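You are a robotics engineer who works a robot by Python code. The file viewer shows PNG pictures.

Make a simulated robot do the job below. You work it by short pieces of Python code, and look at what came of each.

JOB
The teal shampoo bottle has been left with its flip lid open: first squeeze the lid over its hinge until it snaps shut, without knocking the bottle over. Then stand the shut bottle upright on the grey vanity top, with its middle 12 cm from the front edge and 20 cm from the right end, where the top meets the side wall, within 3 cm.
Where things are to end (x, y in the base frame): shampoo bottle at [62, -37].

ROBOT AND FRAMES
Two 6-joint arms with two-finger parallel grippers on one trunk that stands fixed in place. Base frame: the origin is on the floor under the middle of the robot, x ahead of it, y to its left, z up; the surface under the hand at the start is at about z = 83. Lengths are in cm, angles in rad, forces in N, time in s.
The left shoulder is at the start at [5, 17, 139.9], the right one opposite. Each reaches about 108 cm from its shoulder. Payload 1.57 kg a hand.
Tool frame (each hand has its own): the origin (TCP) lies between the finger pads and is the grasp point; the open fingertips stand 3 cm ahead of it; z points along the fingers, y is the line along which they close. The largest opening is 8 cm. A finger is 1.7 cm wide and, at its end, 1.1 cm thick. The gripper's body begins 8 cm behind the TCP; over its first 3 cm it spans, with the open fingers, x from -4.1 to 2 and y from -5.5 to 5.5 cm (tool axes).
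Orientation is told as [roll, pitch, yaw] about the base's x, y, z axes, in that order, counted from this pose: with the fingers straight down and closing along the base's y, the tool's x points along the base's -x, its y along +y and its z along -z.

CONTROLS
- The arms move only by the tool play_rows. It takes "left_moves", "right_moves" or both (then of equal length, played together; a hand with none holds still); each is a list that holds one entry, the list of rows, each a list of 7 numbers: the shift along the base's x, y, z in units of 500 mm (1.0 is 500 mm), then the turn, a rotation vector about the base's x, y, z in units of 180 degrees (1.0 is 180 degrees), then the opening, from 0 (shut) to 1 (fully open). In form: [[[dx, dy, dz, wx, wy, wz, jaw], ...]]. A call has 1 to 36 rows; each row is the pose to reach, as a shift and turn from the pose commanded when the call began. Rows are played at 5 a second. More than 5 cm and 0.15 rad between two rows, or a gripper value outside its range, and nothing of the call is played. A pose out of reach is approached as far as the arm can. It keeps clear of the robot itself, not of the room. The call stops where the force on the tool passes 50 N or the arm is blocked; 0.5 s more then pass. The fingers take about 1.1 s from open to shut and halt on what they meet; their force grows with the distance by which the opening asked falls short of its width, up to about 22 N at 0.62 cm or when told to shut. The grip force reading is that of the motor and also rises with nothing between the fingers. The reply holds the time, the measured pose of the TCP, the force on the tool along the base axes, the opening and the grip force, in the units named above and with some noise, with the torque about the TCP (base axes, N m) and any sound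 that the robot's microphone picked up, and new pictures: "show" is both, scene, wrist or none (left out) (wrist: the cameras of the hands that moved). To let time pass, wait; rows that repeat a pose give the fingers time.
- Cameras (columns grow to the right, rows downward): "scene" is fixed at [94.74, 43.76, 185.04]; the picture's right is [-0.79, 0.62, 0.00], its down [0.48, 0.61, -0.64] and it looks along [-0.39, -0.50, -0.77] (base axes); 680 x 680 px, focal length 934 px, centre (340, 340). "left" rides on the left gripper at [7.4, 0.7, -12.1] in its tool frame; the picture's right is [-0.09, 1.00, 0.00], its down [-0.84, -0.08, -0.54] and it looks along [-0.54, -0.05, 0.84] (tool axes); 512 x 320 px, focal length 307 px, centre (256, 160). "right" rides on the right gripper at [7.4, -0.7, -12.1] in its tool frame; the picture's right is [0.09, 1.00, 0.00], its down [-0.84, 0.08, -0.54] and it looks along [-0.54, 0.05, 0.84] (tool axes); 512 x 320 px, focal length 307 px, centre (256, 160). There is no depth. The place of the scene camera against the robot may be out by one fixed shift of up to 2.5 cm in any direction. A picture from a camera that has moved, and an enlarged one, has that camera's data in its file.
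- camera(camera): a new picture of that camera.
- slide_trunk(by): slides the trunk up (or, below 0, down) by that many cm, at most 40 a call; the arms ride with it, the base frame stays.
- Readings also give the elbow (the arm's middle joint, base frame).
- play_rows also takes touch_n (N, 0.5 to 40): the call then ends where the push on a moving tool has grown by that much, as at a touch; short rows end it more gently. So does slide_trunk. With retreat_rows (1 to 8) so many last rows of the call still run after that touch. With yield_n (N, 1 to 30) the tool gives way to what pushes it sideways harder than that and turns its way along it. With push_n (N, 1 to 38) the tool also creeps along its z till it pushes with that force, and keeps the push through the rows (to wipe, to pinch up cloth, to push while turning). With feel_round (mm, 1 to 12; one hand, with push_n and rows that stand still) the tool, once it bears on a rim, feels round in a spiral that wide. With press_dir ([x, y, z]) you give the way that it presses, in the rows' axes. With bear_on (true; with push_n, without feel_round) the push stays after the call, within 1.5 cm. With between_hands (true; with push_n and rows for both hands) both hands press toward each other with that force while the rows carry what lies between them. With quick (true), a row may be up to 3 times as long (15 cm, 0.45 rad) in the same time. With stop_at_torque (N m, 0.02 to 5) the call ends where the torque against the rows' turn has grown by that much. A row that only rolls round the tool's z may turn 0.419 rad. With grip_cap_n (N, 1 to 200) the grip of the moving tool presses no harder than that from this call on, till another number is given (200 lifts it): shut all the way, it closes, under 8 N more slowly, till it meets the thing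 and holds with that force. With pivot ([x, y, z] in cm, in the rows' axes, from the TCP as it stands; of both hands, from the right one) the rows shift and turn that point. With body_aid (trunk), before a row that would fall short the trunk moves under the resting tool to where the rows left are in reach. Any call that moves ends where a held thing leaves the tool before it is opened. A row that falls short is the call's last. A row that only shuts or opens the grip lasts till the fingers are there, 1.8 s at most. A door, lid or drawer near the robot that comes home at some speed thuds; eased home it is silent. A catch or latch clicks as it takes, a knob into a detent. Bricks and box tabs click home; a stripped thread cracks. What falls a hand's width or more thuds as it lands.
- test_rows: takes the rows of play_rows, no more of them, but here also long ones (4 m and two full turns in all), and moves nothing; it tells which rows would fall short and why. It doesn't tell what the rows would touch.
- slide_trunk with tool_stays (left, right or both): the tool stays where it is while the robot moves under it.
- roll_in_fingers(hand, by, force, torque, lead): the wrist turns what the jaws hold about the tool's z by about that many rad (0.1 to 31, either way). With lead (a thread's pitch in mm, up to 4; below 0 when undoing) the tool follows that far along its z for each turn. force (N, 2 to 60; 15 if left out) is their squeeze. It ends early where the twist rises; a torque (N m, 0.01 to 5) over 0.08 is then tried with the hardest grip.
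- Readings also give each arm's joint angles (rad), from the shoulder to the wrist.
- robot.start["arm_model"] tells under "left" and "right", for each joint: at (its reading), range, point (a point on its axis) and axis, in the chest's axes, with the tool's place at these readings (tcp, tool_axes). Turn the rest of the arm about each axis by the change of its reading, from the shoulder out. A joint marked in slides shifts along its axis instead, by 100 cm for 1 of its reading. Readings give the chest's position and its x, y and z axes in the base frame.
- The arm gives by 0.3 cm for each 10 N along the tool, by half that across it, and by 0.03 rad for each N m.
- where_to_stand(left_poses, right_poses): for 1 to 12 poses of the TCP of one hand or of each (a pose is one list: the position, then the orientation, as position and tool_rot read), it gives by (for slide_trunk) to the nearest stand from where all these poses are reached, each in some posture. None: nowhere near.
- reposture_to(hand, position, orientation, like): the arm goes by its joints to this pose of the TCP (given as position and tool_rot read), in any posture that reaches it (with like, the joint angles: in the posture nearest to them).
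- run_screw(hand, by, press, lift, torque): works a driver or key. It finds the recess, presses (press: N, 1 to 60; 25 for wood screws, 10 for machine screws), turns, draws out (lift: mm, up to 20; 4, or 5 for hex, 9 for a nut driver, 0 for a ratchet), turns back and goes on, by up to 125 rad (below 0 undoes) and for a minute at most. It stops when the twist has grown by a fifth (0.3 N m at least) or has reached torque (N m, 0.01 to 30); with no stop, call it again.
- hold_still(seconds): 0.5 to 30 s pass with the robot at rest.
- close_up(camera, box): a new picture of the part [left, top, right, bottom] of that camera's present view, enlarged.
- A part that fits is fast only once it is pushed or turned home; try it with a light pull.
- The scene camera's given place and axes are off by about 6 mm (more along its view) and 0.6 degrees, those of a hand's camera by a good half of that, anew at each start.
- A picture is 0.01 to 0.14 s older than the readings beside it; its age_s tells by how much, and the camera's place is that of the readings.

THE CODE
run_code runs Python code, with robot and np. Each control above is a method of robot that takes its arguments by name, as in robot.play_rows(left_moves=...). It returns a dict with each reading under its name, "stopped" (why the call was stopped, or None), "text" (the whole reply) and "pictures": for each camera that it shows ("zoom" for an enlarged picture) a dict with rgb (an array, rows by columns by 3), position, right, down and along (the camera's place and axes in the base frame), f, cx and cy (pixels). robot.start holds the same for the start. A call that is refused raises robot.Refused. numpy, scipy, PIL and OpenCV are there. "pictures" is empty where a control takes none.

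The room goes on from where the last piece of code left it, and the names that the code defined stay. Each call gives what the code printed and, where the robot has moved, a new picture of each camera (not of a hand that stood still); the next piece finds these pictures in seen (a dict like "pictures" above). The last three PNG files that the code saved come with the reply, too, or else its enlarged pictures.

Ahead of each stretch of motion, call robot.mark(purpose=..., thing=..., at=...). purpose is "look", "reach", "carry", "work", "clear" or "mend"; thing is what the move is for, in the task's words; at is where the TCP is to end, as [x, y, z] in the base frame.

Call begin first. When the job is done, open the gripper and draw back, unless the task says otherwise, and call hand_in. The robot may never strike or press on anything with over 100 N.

Request:
begin()

```text
The code runs in /workdir/runs/start0.
time: 0.0
left_position: [67.03, 36.6, 117.86]
left_tool_rot: [0.0, 0.0, -0.001]
left_contact_force: [0.9, -0.9, -0.3]
left_ft_torque: [-0.02, 0.03, -0.01]
left_grip_width: 8.01
left_gripper_force: 0.0
left_joint angles: [0.307, 0.0, 0.124, 0.124, 0.002, -1.569, -0.309]
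left_elbow: [57.3, 33.33, 139.82]
right_position: [74.33, -25.99, 117.79]
right_tool_rot: [0.0, 0.002, -0.002]
right_contact_force: [-0.4, -0.6, -0.6]
right_ft_torque: [-0.01, 0.0, -0.01]
right_grip_width: 7.98
right_gripper_force: 0.0
right_joint angles: [0.129, 0.0, 0.133, 0.166, 0.0, -1.571, -0.129]
right_elbow: [64.5, -24.66, 139.68]
trunk travel left (down, up): [-90.4, 6.6]
chest position: [0.11, 0.1, 139.75]
chest axes: [[1.0, 0.0, -0.0007], [0.0, 1.0, -0.0001], [0.0007, 0.0001, 1.0]]
at 0 s; pictures: scene, right, left
```

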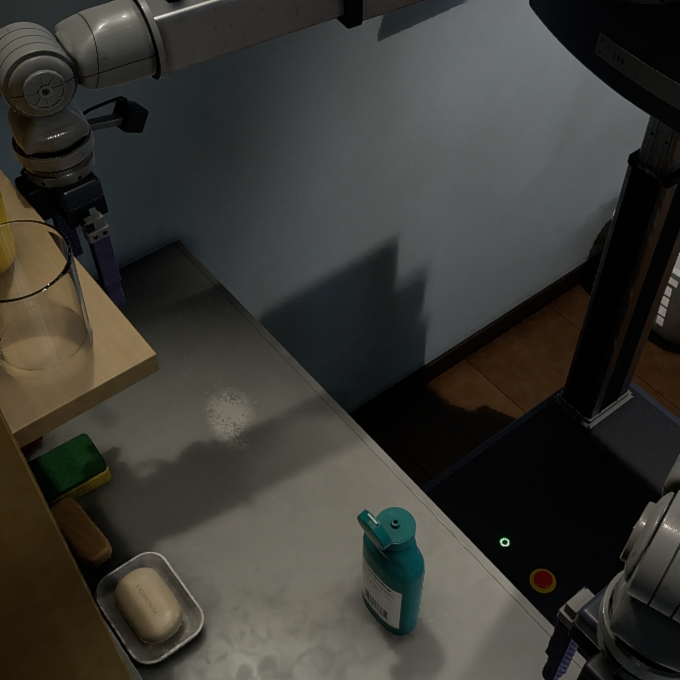

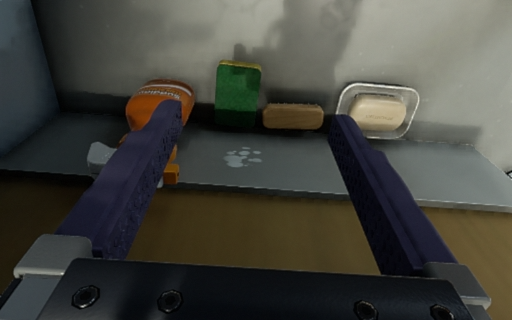

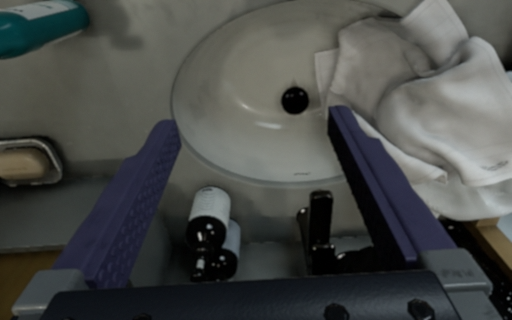

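```python
print(robot.start.keys())
for k,v in robot.start['pictures'].items():
    print(k,{a:b for a,b in v.items() if a!='rgb'})
print(robot.start['arm_model'])
z1=robot.close_up(camera='scene',box=[330,490,480,640])
z2=robot.close_up(camera='scene',box=[345,490,430,575])
print(z1['text'])
print({a:b for a,b in z2['pictures']['zoom'].items() if a!='rgb'})
```

```text
dict_keys(['stopped', 'text', 'time', 'left_position', 'left_tool_rot', 'left_contact_force', 'left_ft_torque', 'left_grip_width', 'left_gripper_force', 'left_joint angles', 'left_elbow', 'right_position', 'right_tool_rot', 'right_contact_force', 'right_ft_torque', 'right_grip_width', 'right_gripper_force', 'right_joint angles', 'right_elbow', 'trunk travel left (down, up)', 'chest position', 'chest axes', 'pictures', 'arm_model'])
scene {'position': array([ 94.74,  43.76, 185.04]), 'right': array([-0.7862,  0.618 ,  0.    ]), 'down': array([ 0.4767,  0.6063, -0.6365]), 'along': array([-0.3934, -0.5004, -0.7713]), 'f': 934.1, 'cx': 340.0, 'cy': 340.0, 'age_s': 0.1}
right {'position': array([ 66.89, -26.58, 129.81]), 'right': array([-0.0924,  0.9958, -0.0023]), 'down': array([0.8379, 0.079 , 0.5402]), 'along': array([ 0.538 ,  0.0479, -0.8416]), 'f': 306.7, 'cx': 256.0, 'cy': 160.0, 'age_s': 0.042}
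left {'position': array([ 59.53,  37.38, 129.83]), 'right': array([ 0.093 ,  0.9956, -0.0022]), 'down': array([ 0.8361, -0.0769,  0.5432]), 'along': array([ 0.5406, -0.0523, -0.8396]), 'f': 306.7, 'cx': 256.0, 'cy': 160.0, 'age_s': 0.045}
{'left': {'at': [0.307, 0.0, 0.12462, 0.12462, 0.0014, -1.56853, -0.30823], 'range': [[-1.8675, 1.8675], [0.0, 0.0], [0.0, 0.24435], [0.0, 0.24435], [-2.86234, 2.86234], [-2.00713, 2.00713], [-3.00197, 3.00197]], 'point': [[4.91, 16.98, -10.93], [4.9, 16.98, 0.07], [43.47, 29.21, 0.1], [57.25, 33.57, 0.11], [57.25, 33.57, 0.11], [66.78, 36.6, 0.12], [66.8, 36.59, -6.38]], 'axis': [[-0.0007, -0.0001, 1.0], [0.0, 0.0, 0.0], [0.9533, 0.3022, 0.0007], [0.9533, 0.3022, 0.0007], [-0.9533, -0.3022, -0.0007], [0.3022, -0.9532, 0.0015], [-0.0033, 0.0005, 1.0]], 'slides': [False, False, True, True, False, False, False], 'tcp': [66.85, 36.59, -21.88], 'tool_axes': [[-1.0, 0.0012, -0.0033], [0.0012, 1.0, -0.0005], [0.0033, -0.0005, -1.0]]}, 'right': {'at': [0.12915, 0.0, 0.13265, 0.16528, 0.0, -1.5708, -0.12898], 'range': [[-1.8675, 1.8675], [0.0, 0.0], [0.0, 0.24435], [0.0, 0.24435], [-2.86234, 2.86234], [-2.00713, 2.00713], [-3.00197, 3.00197]], 'point': [[4.91, -17.02, -10.93], [4.9, -17.02, 0.07], [45.82, -22.33, 0.1], [64.19, -24.72, 0.11], [64.19, -24.72, 0.11], [74.11, -26.0, 0.12], [74.11, -26.0, -6.38]], 'axis': [[0.0007, 0.0001, -1.0], [0.0, 0.0, 0.0], [0.9917, -0.1287, 0.0007], [0.9917, -0.1287, 0.0007], [0.9917, -0.1287, 0.0007], [-0.1287, -0.9917, -0.0002], [0.0006, 0.0001, -1.0]], 'slides': [False, False, True, True, False, False, False], 'tcp': [74.12, -26.0, -21.88], 'tool_axes': [[-1.0, 0.0, -0.0006], [0.0, 1.0, 0.0001], [0.0006, 0.0001, -1.0]]}}
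4.53 times; it has an f, cx and cy of its own
{'position': array([ 94.74,  43.76, 185.04]), 'right': array([-0.7862,  0.618 ,  0.    ]), 'down': array([ 0.4767,  0.6063, -0.6365]), 'along': array([-0.3934, -0.5004, -0.7713]), 'f': 7473.1, 'cx': -40.0, 'cy': -1200.0, 'age_s': 0.1}
at 0 s; pictures: 002_zoom.png, 003_zoom.png
```

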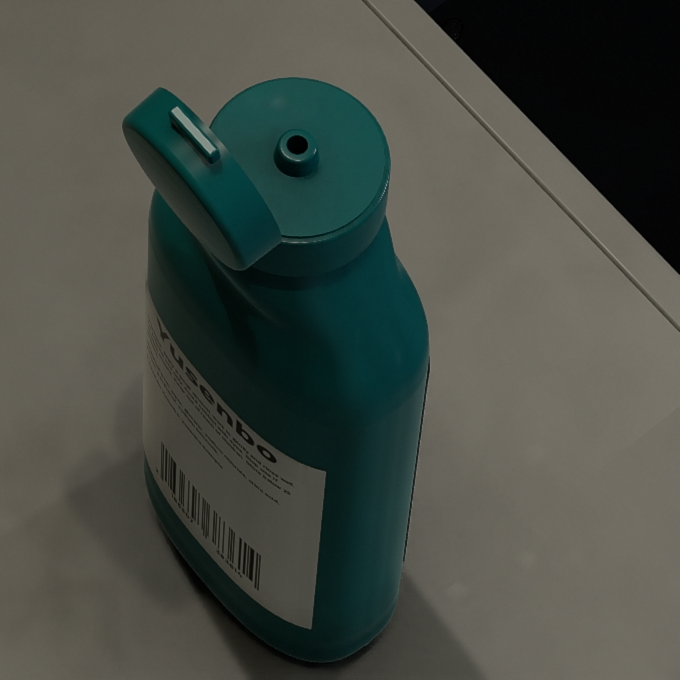

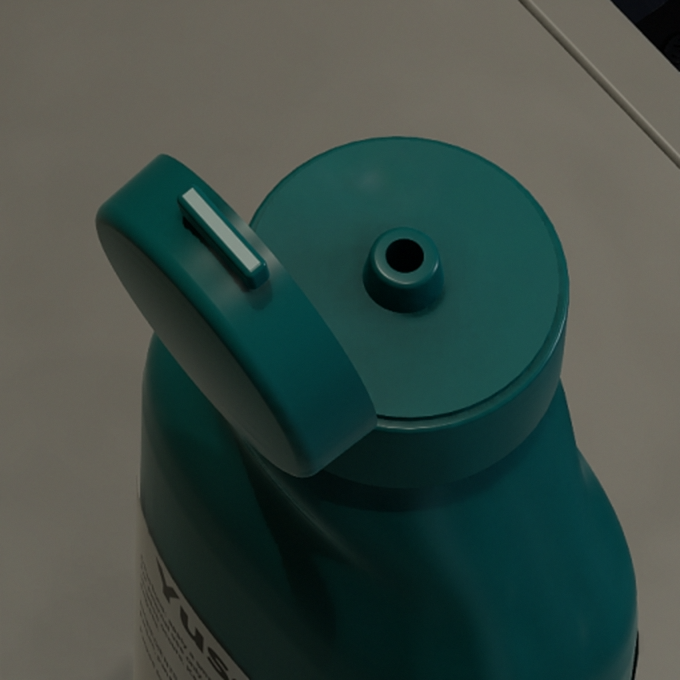

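```python
z3=robot.close_up(camera='left',box=[0,0,128,80])
z4=robot.close_up(camera='scene',box=[0,150,340,490])
for rows in ([[0,0,-0.05,0,0,0,1]],[[0,0,-0.3,0,0,0,1]],[[0,0,0,0,-0.25,0,1]],[[0,0,0,0,-0.5,0,1]]):
    r=robot.test_rows(right_moves=[rows])
    print(rows,r)
r=robot.test_rows(right_moves=[[[0,0,-0.3,0,0,0,1]]],left_moves=[[[0,0,-0.3,0,0,0,1]]])
print(r)
```

```text
[[0, 0, -0.05, 0, 0, 0, 1]] {'stopped': None, 'text': "right hand would fall short: row 1 (row 1: the arm can't take that pose from this posture; short by 2.5 cm and 0.0 rad; no clear posture reaches the last pose from here; with body_aid the robot looks for a place from which the rows are in reach)", 'right hand would fall short': "row 1 (row 1: the arm can't take that pose from this posture; short by 2.5 cm and 0.0 rad; no clear posture reaches the last pose from here; with body_aid the robot looks for a place from which the rows are in reach)", 'pictures': {}}
[[0, 0, -0.3, 0, 0, 0, 1]] {'stopped': None, 'text': "right hand would fall short: row 1 (row 1: the arm can't take that pose from this posture; short by 15.0 cm and 0.0 rad; the last pose is in reach with the trunk moved by -15.0 cm; with body_aid the robot looks for a place from which the rows are in reach)", 'right hand would fall short': "row 1 (row 1: the arm can't take that pose from this posture; short by 15.0 cm and 0.0 rad; the last pose is in reach with the trunk moved by -15.0 cm; with body_aid the robot looks for a place from which the rows are in reach)", 'pictures': {}}
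[[0, 0, 0, 0, -0.25, 0, 1]] {'stopped': None, 'text': "right hand would fall short: row 1 (row 1: the arm can't take that pose from this posture; short by 0.2 cm and 0.663 rad; no clear posture reaches the last pose from here; with body_aid the robot looks for a place from which the rows are in reach)", 'right hand would fall short': "row 1 (row 1: the arm can't take that pose from this posture; short by 0.2 cm and 0.663 rad; no clear posture reaches the last pose from here; with body_aid the robot looks for a place from which the rows are in reach)", 'pictures': {}}
[[0, 0, 0, 0, -0.5, 0, 1]] {'stopped': None, 'text': "right hand would fall short: row 1 (row 1: the arm can't take that pose from this posture; short by 0.2 cm and 1.431 rad; no clear posture reaches the last pose from here; with body_aid the robot looks for a place from which the rows are in reach)", 'right hand would fall short': "row 1 (row 1: the arm can't take that pose from this posture; short by 0.2 cm and 1.431 rad; no clear posture reaches the last pose from here; with body_aid the robot looks for a place from which the rows are in reach)", 'pictures': {}}
{'stopped': None, 'text': "left hand would fall short: row 1 (row 1: the arm can't take that pose from this posture; short by 15.0 cm and 0.0 rad; the last pose is in reach with the trunk moved by -15.0 cm; with body_aid the robot looks for a place from which the rows are in reach)\nright hand would fall short: row 1 (row 1: the arm can't take that pose from this posture; short by 15.0 cm and 0.0 rad; the last pose is in reach with the trunk moved by -15.0 cm; with body_aid the robot looks for a place from which the rows are in reach)", 'left hand would fall short': "row 1 (row 1: the arm can't take that pose from this posture; short by 15.0 cm and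 0.0 rad; the last pose is in reach with the trunk moved by -15.0 cm; with body_aid the robot looks for a place from which the rows are in reach)", 'right hand would fall short': "row 1 (row 1: the arm can't take that pose from this posture; short by 15.0 cm and 0.0 rad; the last pose is in reach with the trunk moved by -15.0 cm; with body_aid the robot looks for a place from which the rows are in reach)", 'pictures': {}}
at 0 s; pictures: scene, 004_zoom.png, 005_zoom.png
```

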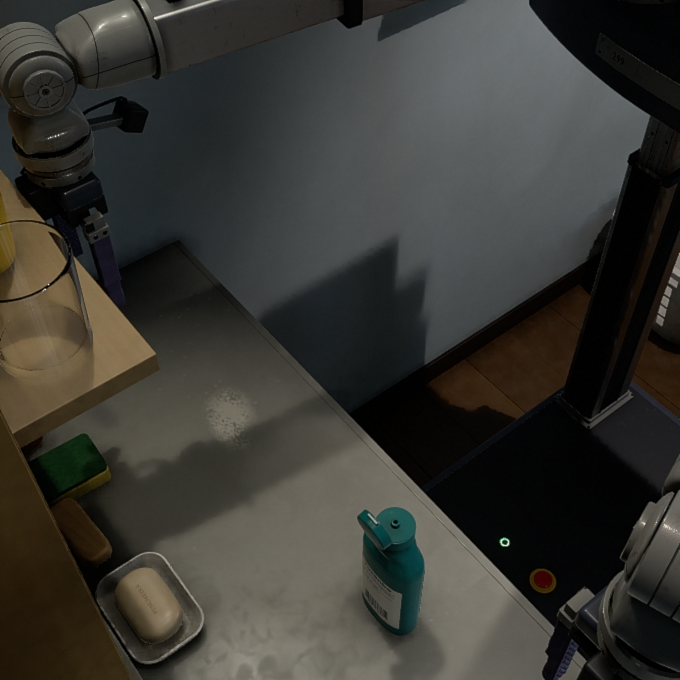

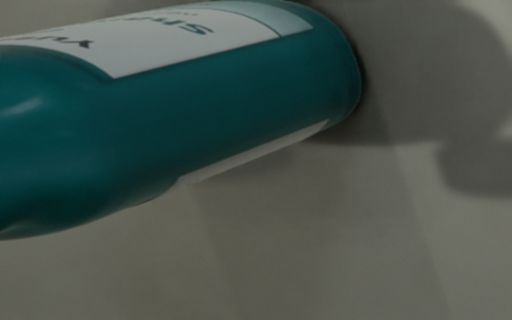

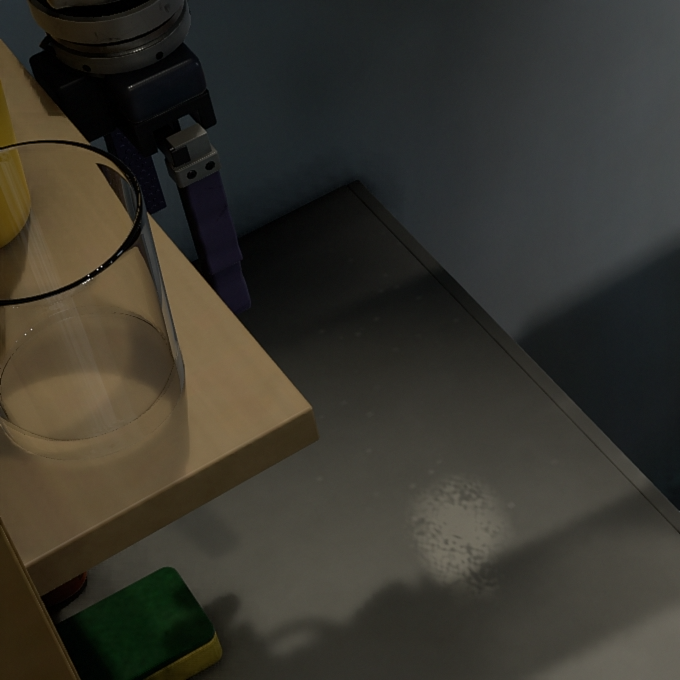

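```python
from PIL import Image, ImageDraw
import cv2
def bright(rgb,g=0.6):
    return (255*(np.asarray(rgb)/255.)**g).astype(np.uint8)
def save(p,name,g=0.6,scale=1):
    im=Image.fromarray(bright(p['rgb'],g))
    if scale!=1: im=im.resize((int(im.width*scale),int(im.height*scale)),Image.LANCZOS)
    im.save(name)
zs=robot.close_up(camera='scene',box=[10,420,160,570])['pictures']['zoom']
zr=robot.close_up(camera='right',box=[205,55,333,135])['pictures']['zoom']
zf=robot.close_up(camera='scene',box=[50,180,200,330])['pictures']['zoom']
save(zs,'a.png');save(zr,'b.png',scale=2);save(zf,'c.png',0.5)
```

```text
at 0 s; pictures: a.png, b.png, c.png
```

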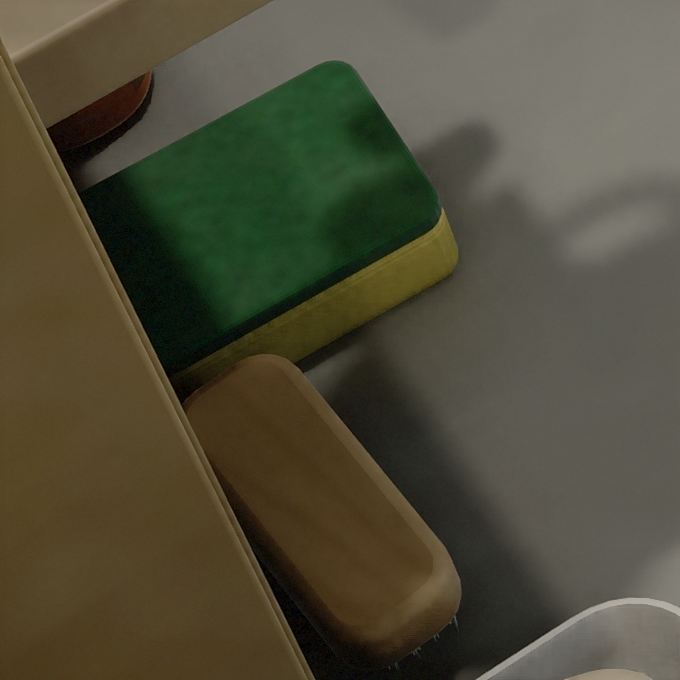

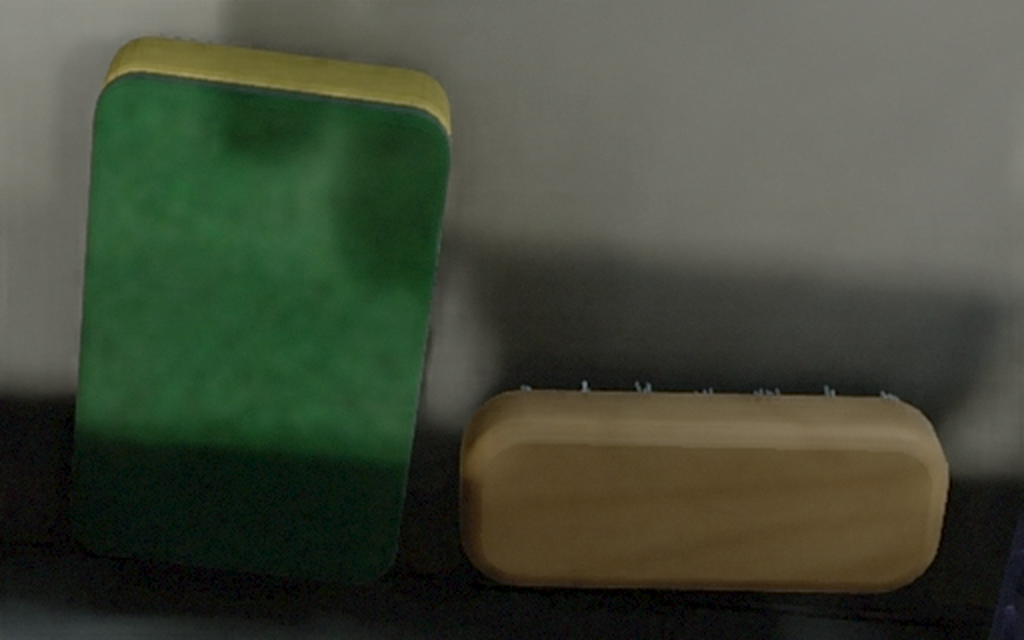

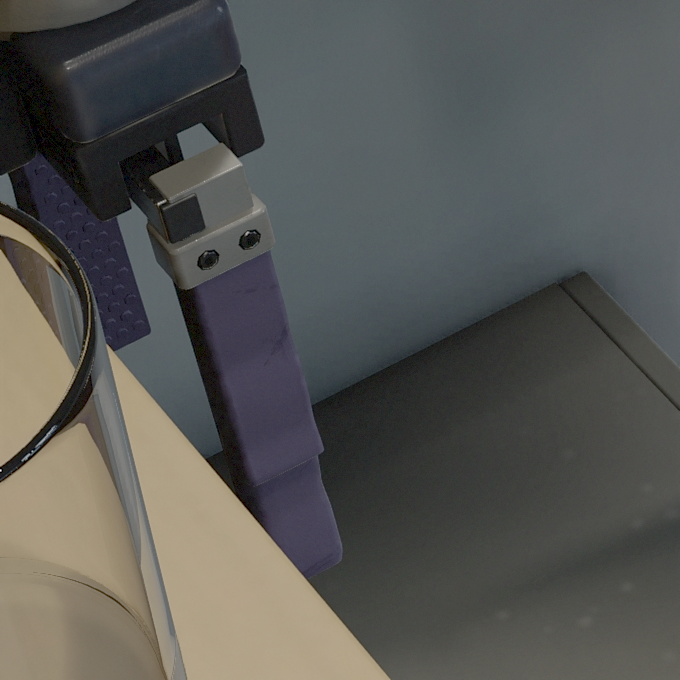

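```python
np.set_printoptions(precision=2,suppress=True)
def ray(p,u,v):
    d=p['right']*(u-p['cx'])/p['f']+p['down']*(v-p['cy'])/p['f']+p['along']
    return d/np.linalg.norm(d)
def onz(p,u,v,z,off=0):
    d=ray(p,u,v);o=p['position']+off
    return o+d*(z-o[2])/d[2]
def proj(p,X,off=0):
    X=np.asarray(X,float)-(p['position']+off)
    a=X@p['along']
    return np.stack([p['cx']+p['f']*(X@p['right'])/a,p['cy']+p['f']*(X@p['down'])/a],-1)
S=robot.start['pictures']['scene'];R0=robot.start['pictures']['right'];L0=robot.start['pictures']['left']
for z in (86,):
    print('sponge scene',onz(zs,340,56,z),onz(zs,445,212,z))
    print('sponge right',onz(zr,100/2,75/2,z),onz(zr,453/2,115/2,z))
print('brush', onz(zs,432,560,86.5), onz(zr,915/2,455/2,86.5))
print('corner',onz(zf,583,271,83),onz(zf,560,284,83),onz(zf,315,404,83))
print('edge',onz(S,350,412,83),onz(S,553,625,83))
# finger tips right hand
for X in ([73.5,-20.9,114.8],[75.2,-20.9,114.8],[73.5,-22,114.8],[73.5,-30,114.8]):
    print(X,proj(zf,X))
print(onz(zf,341,560,114.8),onz(zf,150,333,114.8))
print('wall right cam',onz(R0,33,0,83),onz(R0,58,108,83))
zl=z3['pictures']['zoom']
print('bottle left',onz(zl,360,80,83.3),onz(zl,300,2,83.3),onz(zl,340,120,83.3))
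zb=z1['pictures']['zoom']
print('bottle scene',onz(zb,330,663,83.3),onz(zb,395,610,83.3),onz(zb,220,605,83.3),onz(zb,150,510,83.3))
zlf=robot.close_up(camera='scene',box=[520,570,630,680])['pictures']['zoom'];save(zlf,'a.png',0.5)
zs2=robot.close_up(camera='scene',box=[85,540,215,670])['pictures']['zoom'];save(zs2,'b.png',0.7)
zl2=robot.close_up(camera='left',box=[0,120,128,200])['pictures']['zoom']
zr2=robot.close_up(camera='right',box=[315,70,443,150])['pictures']['zoom']
Image.fromarray(np.vstack([bright(zl2['rgb']),bright(zr2['rgb'])])).save('c.png')
```

```text
sponge scene [ 79.11 -28.56  86.  ] [ 79.31 -22.23  86.  ]
sponge right [ 79.4  -30.99  86.  ] [ 79.52 -24.71  86.  ]
brush [ 84.78 -12.94  86.5 ] [ 85.   -15.31  86.5 ]
corner [ 49.93 -53.81  83.  ] [ 50.89 -53.76  83.  ] [ 60.31 -53.94  83.  ]
edge [ 49.33 -11.85  83.  ] [49.59 25.32 83.  ]
[73.5, -20.9, 114.8] [276.57 519.08]
[75.2, -20.9, 114.8] [209.13 554.04]
[73.5, -22, 114.8] [252.4  490.68]
[73.5, -30, 114.8] [ 84.62 293.56]
[ 72.98 -18.92 114.8 ] [ 72.92 -27.88 114.8 ]
wall right cam [ 73.9  -56.52  83.  ] [ 89.78 -57.15  83.  ]
bottle left [64.18 13.57 83.3 ] [61.65 12.48 83.3 ] [65.38 12.35 83.3 ]
bottle scene [63.89 15.89 83.3 ] [61.74 15.86 83.3 ] [65.08 13.07 83.3 ] [64.88 10.06 83.3 ]
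at 0 s; pictures: a.png, b.png, c.png
```

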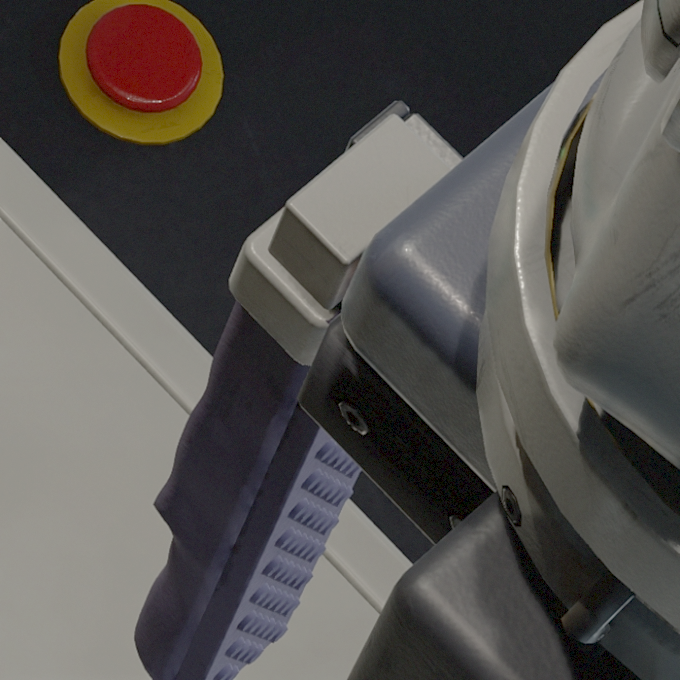

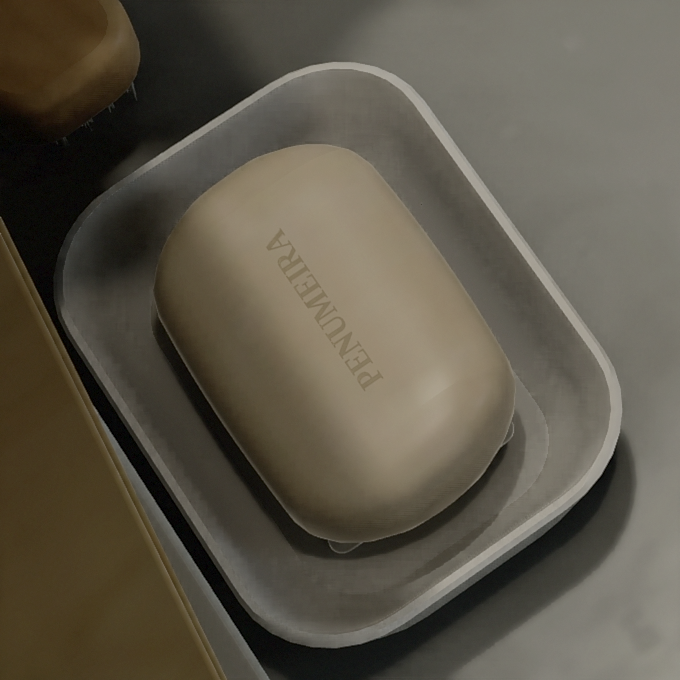

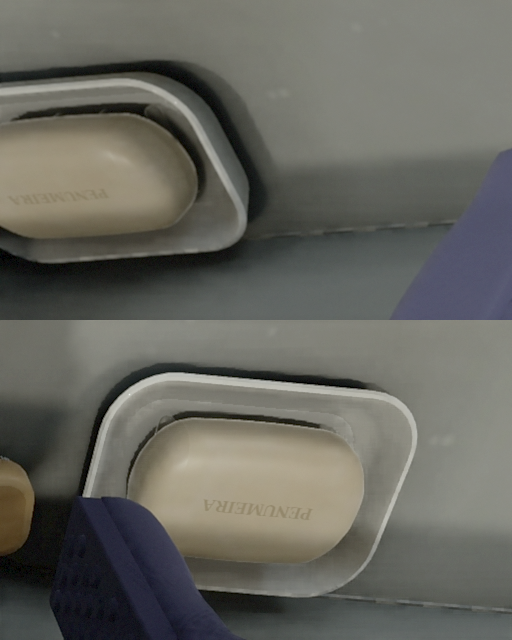

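```python
from scipy.optimize import least_squares
from scipy.spatial.transform import Rotation as Rot
def tri(obs):
    A=np.zeros((3,3));b=np.zeros(3)
    for p,u,v in obs:
        d=ray(p,u,v);M=np.eye(3)-np.outer(d,d);A+=M;b+=M@p['position']
    X=np.linalg.solve(A,b)
    return X,[np.linalg.norm(np.cross(X-p['position'],ray(p,u,v))) for p,u,v in obs]
P1=tri([(zl2,107,193,),(zr2,311,514-320)]);P2=tri([(zl2,8,200),(zr2,205,505-320)])
print(P1,P2)
print(onz(zs2,371,385,P1[0][2]),onz(zs2,276,237,P2[0][2]))
print('specks',tri([(zl2,283,93),(zr2,447,440-320)]),tri([(zl2,272,95),(zr2,435,441-320)]))
pts=[(zs2,371,385,P1[0]),(zs2,276,237,P2[0]),(zs,340,56,[79.4,-30.99,86]),(zs,445,212,[79.52,-24.71,86]),(zf,341,560,[73.5,-21.1,114.8]),(zf,150,333,[73.5,-30,114.8])]
def adj(p,x):
    Rm=Rot.from_rotvec(x[3:]).as_matrix()
    q=dict(p);q['position']=p['position']+x[:3]
    for k in('right','down','along'):q[k]=Rm@p[k]
    return q
def res(x):
    r=[]
    for p,u,v,X in pts:
        q=adj(p,x);r+=list(np.cross(np.array(X)-q['position'],ray(q,u,v))/0.25)
    q=adj(zf,x);c=onz(q,583,271,83);r+=[(c[0]-50)/0.5,(c[1]+57)/0.5]
    q=adj(S,x);e=onz(q,553,625,83);r+=[(e[0]-c[0])/0.15]
    r+=list(x[:3]/1.5)+list(x[3:]/0.007)
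    return r
sol=least_squares(res,np.zeros(6));xc=sol.x;print(xc[:3],np.degrees(xc[3:]),np.array(res(xc)))
Sc=adj(S,xc);zbc=adj(zb,xc);zcc=adj(z2['pictures']['zoom'],xc)
print('bottle scene',onz(zbc,330,663,83.3),onz(zbc,395,610,83.3),onz(zbc,220,605,83.3),onz(zbc,150,510,83.3))
print('corner',onz(adj(zf,xc),583,271,83),onz(Sc,553,625,83))
for z in (100,101,102,103): print(z,onz(zcc,404,277,z))
```

```text
(array([84.98, -4.05, 87.05]), [np.float64(0.17068250141288555), np.float64(0.17068250141289548)]) (array([84.88, -8.26, 87.21]), [np.float64(0.13401475468345198), np.float64(0.13401475468350366)])
[84.62 -1.73 87.05] [84.52 -5.75 87.21]
specks (array([82.98,  2.41, 83.05]), [np.float64(0.17766941601085215), np.float64(0.17766941601087935)]) (array([83.04,  1.91, 83.09]), [np.float64(0.15919539979502126), np.float64(0.15919539979500671)])
[ 0.76 -1.67 -0.56] [-0.45  0.23 -0.03] [-0.13 -0.04  0.03  0.5  -0.   -0.05 -0.21 -0.09  0.1   0.06 -0.41  0.27
 -0.16  0.22 -0.15 -0.5   0.46 -0.32  0.13  0.73 -0.14  0.51 -1.12 -0.37
 -1.13  0.57 -0.09]
bottle scene [64.3 13.5 83.3] [62.15 13.47 83.3 ] [65.48 10.68 83.3 ] [65.27  7.66 83.3 ]
corner [ 50.06 -56.63  83.  ] [50.04 22.91 83.  ]
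100 [ 62.43   8.91 100.  ]
101 [ 62.82   9.3  101.  ]
102 [ 63.21   9.7  102.  ]
103 [ 63.6   10.09 103.  ]
at 0 s; pictures: none, as the robot has not moved
```

```python
a=onz(zcc,192,188,106);b=onz(zcc,261,264,106);print('tab',a,b,np.degrees(np.arctan2(*(b-a)[1::-1])))
# body silhouette tangent lines (vertical planes)
def vplane(p,u,v):
    d=ray(p,u,v);n=np.array([-d[1],d[0]]);n/=np.linalg.norm(n);return n,n@p['position'][:2]
for nm,p,u,v in [('sL',zbc,146,300),('sL',zbc,143,450),('sR',zbc,429,360),('sR',zbc,404,560),('lT',zl,10,37),('lT',zl,160,6),('lB',zl,200,183),('lB',zl,320,131),('capR',zcc,569,290),('capR2',zcc,562,370)]:
    print(nm,vplane(p,u,v))
# cap top circle
cp=[(400,138),(300,165),(258,214),(500,176),(550,232),(562,290),(540,355),(480,402),(400,417)]
for z in (101,102,103):
    Q=np.array([onz(zcc,u,v,z)[:2] for u,v in cp])
    s=least_squares(lambda c:np.linalg.norm(Q-c[:2],axis=1)-c[2],[63,10,2]);print(z,s.x,np.abs(s.fun).max())
for nm,p,l in [('s',zbc,[(147,500),(160,535),(185,570),(220,607),(260,640),(300,660),(330,662),(360,650),(385,627),(397,600)]),('l',zl,[(300,2),(325,14),(345,35),(358,62),(361,85),(355,107),(340,121)])]:
    print(nm,np.array([onz(p,u,v,83.4)[:2] for u,v in l]))
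save(zb,'a.png',0.55,1.5)
zl3=robot.close_up(camera='left',box=[0,0,104,65])['pictures']['zoom'];save(zl3,'b.png',0.55,2)
```

```text
tab [ 65.98   8.81 106.  ] [ 65.99  10.09 106.  ] 89.85604176936911
sL (array([ 0.76, -0.66]), np.float64(44.58068004074107))
sL (array([ 0.75, -0.66]), np.float64(44.46471035187134))
sR (array([ 0.65, -0.76]), np.float64(30.4242938828897))
sR (array([ 0.65, -0.76]), np.float64(30.169229130758463))
lT (array([1.  , 0.06]), np.float64(61.76651177430864))
lT (array([1.  , 0.06]), np.float64(61.67495453772529))
lB (array([0.97, 0.23]), np.float64(66.62791232276501))
lB (array([0.97, 0.23]), np.float64(66.55228139754571))
capR (array([ 0.68, -0.74]), np.float64(33.55903334813046))
capR2 (array([ 0.68, -0.74]), np.float64(33.48191383568028))
101 [62.83  9.28  1.97] 0.053395750991589
102 [63.23  9.67  1.95] 0.05275608234519513
103 [63.62 10.06  1.93] 0.05211643955085399
s [[65.19  7.44]
 [65.52  8.37]
 [65.61  9.47]
 [65.54 10.75]
 [65.31 12.01]
 [64.86 13.01]
 [64.32 13.51]
 [63.54 13.73]
 [62.67 13.67]
 [61.97 13.33]]
l [[61.64 12.53]
 [62.07 13.23]
 [62.76 13.65]
 [63.61 13.77]
 [64.33 13.59]
 [65.01 13.1 ]
 [65.4  12.4 ]]
at 0 s; pictures: a.png, b.png
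```

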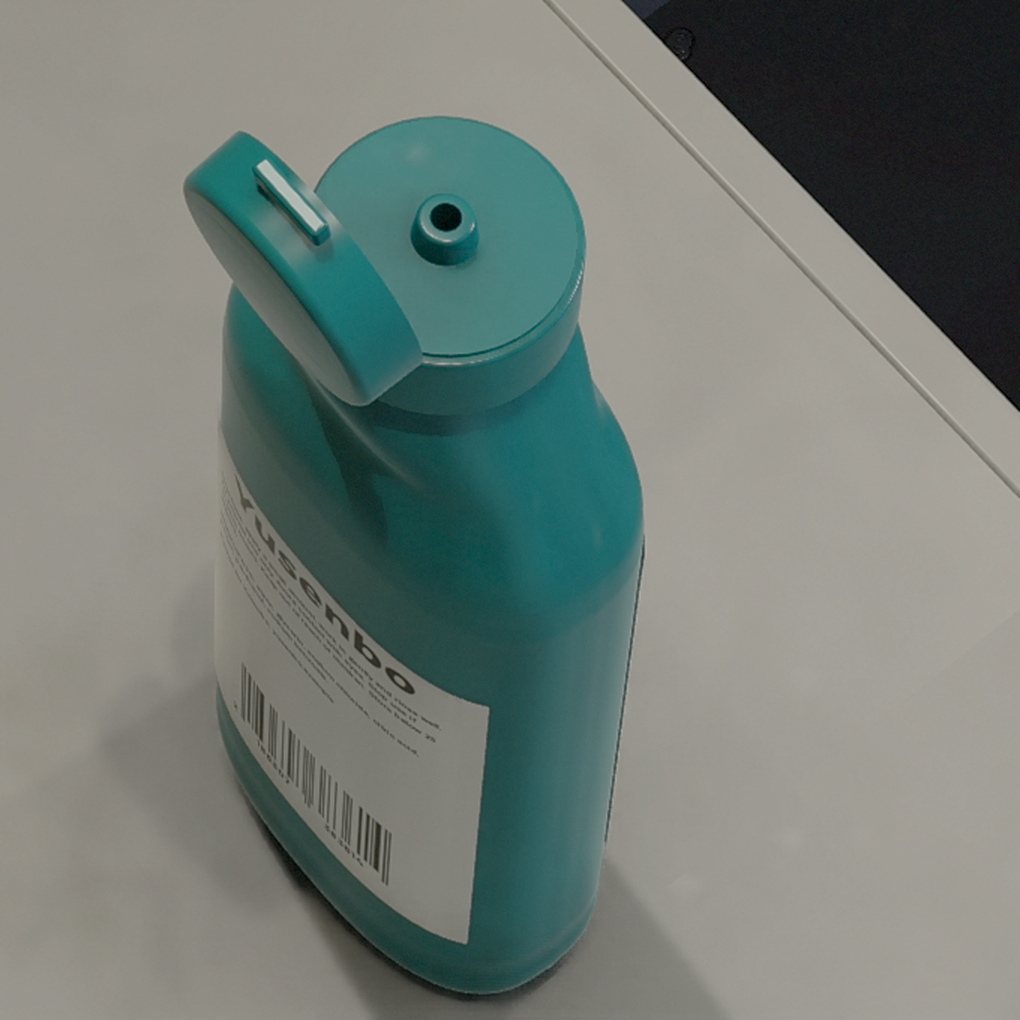

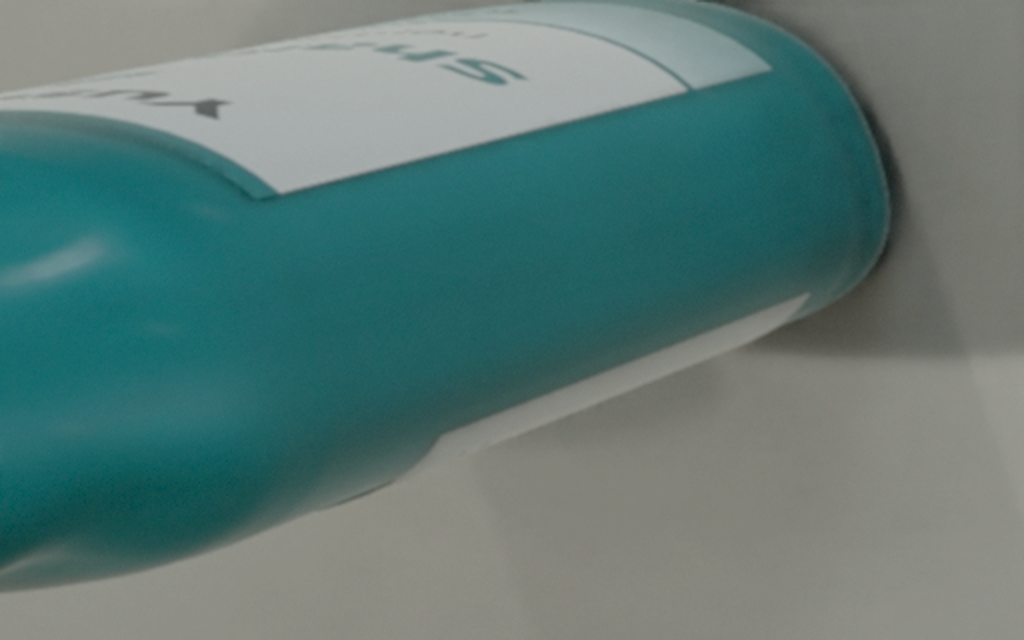

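```python
B=np.array([63.35,9.8]);ZC=102.3
def lidcirc(phi,h,gap=0.1,r=2.0,n=200):
    H=np.array([B[0]+r+gap,B[1],ZC]);u=np.array([-np.cos(phi),0,np.sin(phi)]);w=np.array([np.sin(phi),0,np.cos(phi)])
    t=np.linspace(0,2*np.pi,n)[:,None]
    return H+u*(r+gap)+w*h+r*(np.cos(t)*u+np.sin(t)*np.array([0,1,0]))
top=np.array([(97,218),(115,272),(160,345),(230,428),(280,467),(305,476),(290,430),(255,368),(190,285),(130,220)])
bot=np.array([(165,155),(200,178),(250,228),(300,288),(345,350),(375,410)])
def r2(x):
    a=proj(zcc,lidcirc(x[0],x[1],x[2],n=800));b=proj(zcc,lidcirc(x[0],0,x[2],n=800))
    return [np.linalg.norm(a-p,axis=1).min() for p in top]+[np.linalg.norm(b-p,axis=1).min() for p in bot]
s=least_squares(r2,[1.8,1.2,0.1],diff_step=1e-2);print(np.degrees(s.x[0]),s.x,s.fun)
c=lidcirc(*s.x);print(c.min(0),c.max(0),lidcirc(s.x[0],0,s.x[2]).max(0))

RD=np.diag([-1.,1,-1])
def Rof(rpy): return Rot.from_euler('xyz',rpy).as_matrix()@RD
def pose(r,h): return np.array(r[h+'_position'],float),Rof(r[h+'_tool_rot'])
def Rdir(yaw,tilt):  # fingers point along heading yaw (deg), tilt deg below level, camera underneath
    return (Rot.from_euler('z',yaw,degrees=True)*Rot.from_euler('y',-(90-tilt),degrees=True)).as_matrix()@RD
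def row(P0,R0_,P,R,j):
    return [float(v) for v in list((P-P0)/50)+list(Rot.from_matrix(R@R0_.T).as_rotvec()/np.pi)+[j]]
def ss(t): t=np.clip(t,0,1);return t*t*(3-2*t)
def slerp(Ra,Rb,t): return Rot.from_rotvec(t*Rot.from_matrix(Rb@Ra.T).as_rotvec()).as_matrix()@Ra
LW=22.0
Pl,Rl=pose(robot.start,'left');Pr,Rr=pose(robot.start,'right')
Rl=RD.copy();Rr=RD.copy()
Wl=Pl-LW*Rl[:,2];Wr=Pr-LW*Rr[:,2]
Rr1=Rdir(90,30);Rl1=Rdir(-90,-3)
Wr1=np.array([B[0],B[1]-9.5,0])-LW*Rr1[:,2];Wr1[2]=Wr[2]
Wl1=np.array([70.5,B[1]+1.3,0])-LW*Rl1[:,2];Wl1[2]=Wl[2]
N=26;rl=[];rr=[]
for i in range(1,N+1):
    t=i/N
    R=slerp(Rl,Rl1,ss(t));W=Wl+(Wl1-Wl)*ss(t);rl.append(row(Pl,Rl,W+LW*R[:,2],R,1 if t<0.25 else 0))
    R=slerp(Rr,Rr1,ss((t-0.12)/0.88));W=Wr+(Wr1-Wr)*ss(t/0.75);rr.append(row(Pr,Rr,W+LW*R[:,2],R,1))
print(Wl1,Wr1,Wl1+LW*Rl1[:,2],Wr1+LW*Rr1[:,2])
print(robot.test_rows(left_moves=[rl],right_moves=[rr])['text'])
```

```text
97.02879135199449 [1.69 0.95 0.05] [0.47 2.26 2.25 3.85 8.25 4.78 5.49 4.08 4.62 1.98 8.43 1.51 1.   0.56
 2.89 5.74]
[ 66.35   7.8  102.24] [ 66.84  11.8  106.21] [ 65.9   11.8  106.32]
[ 70.5   33.07 139.86] [ 63.35 -18.75 139.79] [ 70.5   11.1  141.01] [ 63.35   0.3  128.79]
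every row is in reach
at 0 s; pictures: scene
```

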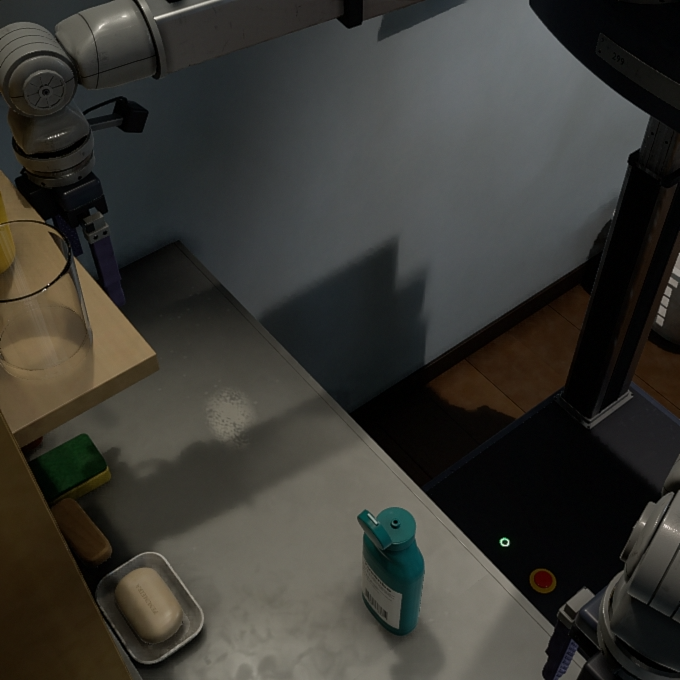

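```python
for i in range(N): rl[i][6]=float(1-ss((i+1)/N/0.8))
Rlp=Rdir(-90,2)
def tcpW(xy,R,zw):
    return np.array([xy[0],xy[1],zw+LW*R[2,2]])
exl=[row(Pl,Rl,tcpW([70.5,11.1],Rl1,Wl[2]),Rl1,0),row(Pl,Rl,tcpW([62.8,11.1],Rl1,Wl[2]),Rl1,0),row(Pl,Rl,tcpW([62.8,11.1],Rlp,Wl[2]),Rlp,0)]
exr=[row(Pr,Rr,tcpW(B,Rr1,Wr[2]),Rr1,j) for j in (1,.55,.55)]
t=robot.test_rows(left_moves=[rl+exl],right_moves=[rr+exr])['text'];print(t)
def brief(r):
    for k,v in r.items():
        if k not in('pictures','text','chest axes') and 'elbow' not in k: print(k,v)
if t.startswith('every row'):
    robot.mark(purpose='reach',thing='shampoo bottle',at=[63.35,0.3,128.8])
    r=robot.play_rows(left_moves=[rl],right_moves=[rr]);print(r['text'])
```

```text
every row is in reach
time: 6.5
left_position: [70.49, 11.24, 141.1]
left_tool_rot: [-3.135, -1.516, 1.566]
left_contact_force: [0.4, 0.6, -0.1]
left_ft_torque: [0.03, 0.02, 0.0]
left_grip_width: 0.0
left_gripper_force: 17.2
left_joint angles: [0.241, 0.0, 0.136, 0.136, 1.627, -1.81, -1.557]
left_elbow: [60.37, 30.61, 139.87]
right_position: [63.35, 0.3, 128.7]
right_tool_rot: [0.0, -1.049, 1.57]
right_contact_force: [0.5, -0.2, -0.1]
right_ft_torque: [0.0, 0.01, 0.02]
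right_grip_width: 7.98
right_gripper_force: 0.0
right_joint angles: [0.03, 0.0, 0.075, 0.106, 1.049, -1.595, -1.585]
right_elbow: [53.33, -18.34, 139.87]
left joints allow a turn about the tool's z of: [1.396, -4.538]
right joints allow a turn about the tool's z of: [4.538, -1.396]
trunk travel left (down, up): [-90.4, 6.6]
chest position: [0.09, 0.11, 139.73]
chest axes: [[1.0, 0.0, -0.0006], [0.0, 1.0, -0.0002], [0.0006, 0.0002, 1.0]]
at 7 s; pictures: scene, right, left
```

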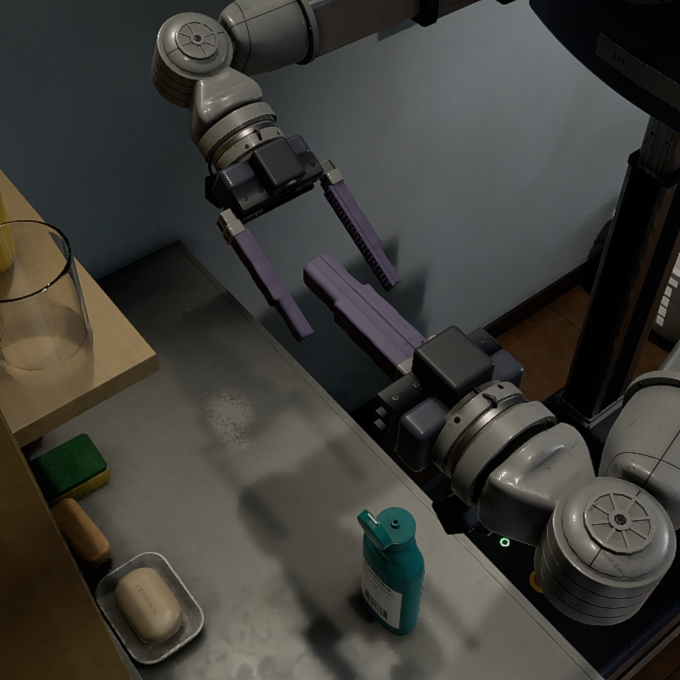

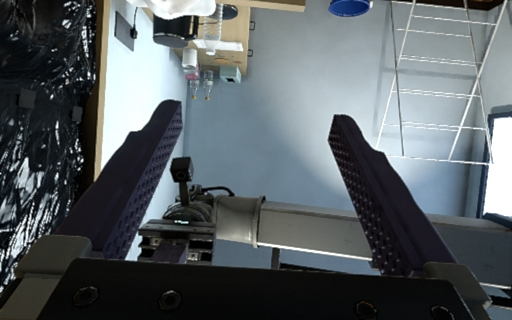

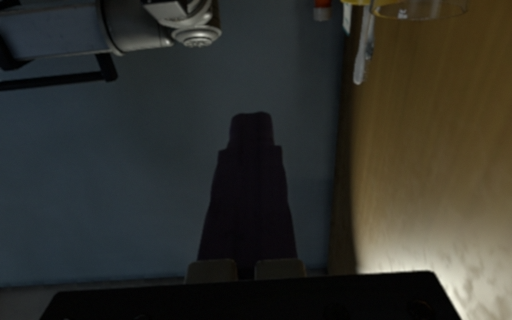

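```python
zz=robot.close_up(camera='scene',box=[270,230,420,380])['pictures']['zoom'];q=adj(zz,xc)
im=Image.fromarray(bright(zz['rgb'],0.7));d=ImageDraw.Draw(im)
P,R=pose(r,'left')
for a in(-.85,.85):
    for b in(-1.1,0,1.1):
        u,v=proj(q,P+R@[a,b,3]);d.ellipse([u-2,v-2,u+2,v+2],fill='red')
P,R=pose(r,'right')
for a in(-.85,.85):
    for b in(-4,4):
        u,v=proj(q,P+R@[a,b,3]);d.ellipse([u-2,v-2,u+2,v+2],fill='yellow')
im.save('a.png')
```

```text
at 7 s; pictures: a.png
```

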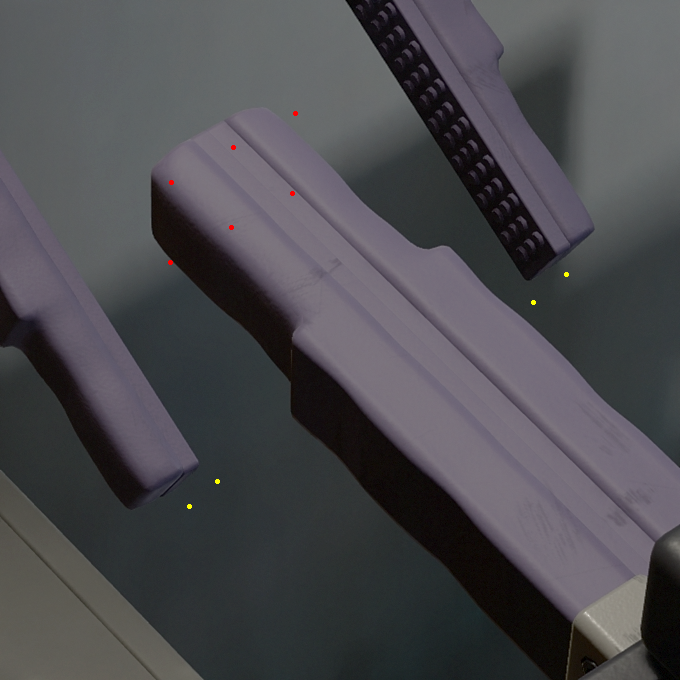

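```python
rA=r
robot.mark(purpose='reach',thing='shampoo bottle',at=[63.35,0.3,93.3])
r=robot.slide_trunk(by=-35.4);print(r['text'])
```

```text
time: 11.0
left_position: [70.32, 11.1, 105.63]
left_tool_rot: [-3.134, -1.515, 1.566]
left_contact_force: [1.3, -1.1, 0.7]
left_ft_torque: [-0.02, 0.0, -0.02]
left_grip_width: 0.0
left_gripper_force: 17.7
left_joint angles: [0.241, 0.0, 0.136, 0.136, 1.628, -1.81, -1.557]
left_elbow: [60.65, 30.27, 104.54]
right_position: [63.14, 0.3, 93.34]
right_tool_rot: [0.0, -1.049, 1.57]
right_contact_force: [-0.1, -0.6, 0.2]
right_ft_torque: [-0.01, 0.02, 0.02]
right_grip_width: 7.98
right_gripper_force: 0.0
right_joint angles: [0.031, 0.0, 0.075, 0.105, 1.049, -1.597, -1.587]
right_elbow: [52.77, -18.82, 104.42]
trunk travel left (down, up): [-55.0, 42.0]
chest position: [0.17, 0.06, 104.43]
chest axes: [[1.0, 0.0, -0.0006], [0.0, 1.0, -0.0002], [0.0006, 0.0002, 1.0]]
at 11 s; pictures: scene, right, left
```

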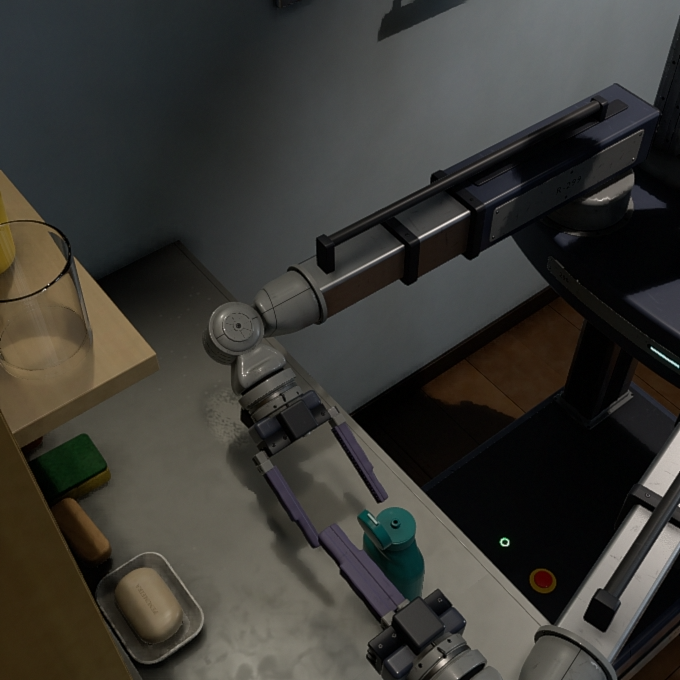

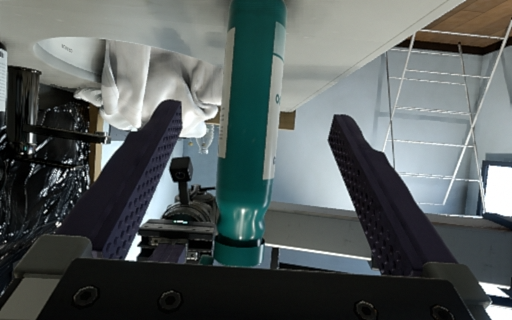

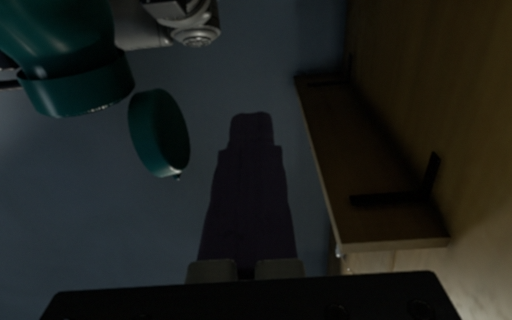

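```python
rB=r
pr=seen['right'];pl=seen['left']
def circ(c,z,rad,n=100):
    t=np.linspace(0,2*np.pi,n);return np.stack([c[0]+rad*np.cos(t),c[1]+rad*np.sin(t),0*t+z],1)
def overlay(p,curves,name,sc=2,g=0.55):
    im=Image.fromarray(bright(p['rgb'],g));im=im.resize((im.width*sc,im.height*sc),Image.LANCZOS);d=ImageDraw.Draw(im)
    for c in curves:
        for u,v in proj(p,c)*sc: d.ellipse([u-1,v-1,u+1,v+1],fill='red')
    im.save(name)
cur=[circ(B,ZC,2.0),circ(B,ZC-1.6,2.0),lidcirc(s.x[0],0,s.x[2],n=80),lidcirc(*s.x,n=80)]
zl4=robot.close_up(camera='left',box=[0,40,240,190])['pictures']['zoom']
overlay(zl4,cur,'a.png',g=0.45)
body=[np.array([[B[0]+sx*2.25,B[1],z] for z in np.arange(83,97,0.5)]) for sx in(-1,1)]
overlay(pr,cur+body,'b.png',g=0.8)
def ony(p,u,v,y):
    d=ray(p,u,v);o=p['position'];return o+d*(y-o[1])/d[1]
print(ony(pr,229,20,9.3),ony(pr,286,20,9.3),ony(pr,217,170,9.3),ony(pr,275,170,9.3),ony(pr,213,250,9.8),ony(pr,264,250,9.8))
print(pr['position'],pl['position'],zl4['position'])
```

```text
[65.46  9.3  83.92] [61.26  9.3  83.51] [65.52  9.3  95.05] [61.14  9.3  94.71] [ 65.4    9.8  101.37] [ 61.42   9.8  101.11]
[ 63.73 -13.88  92.95] [70.9  22.69 97.64] [70.9  22.69 97.64]
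at 11 s; pictures: a.png, b.png
```

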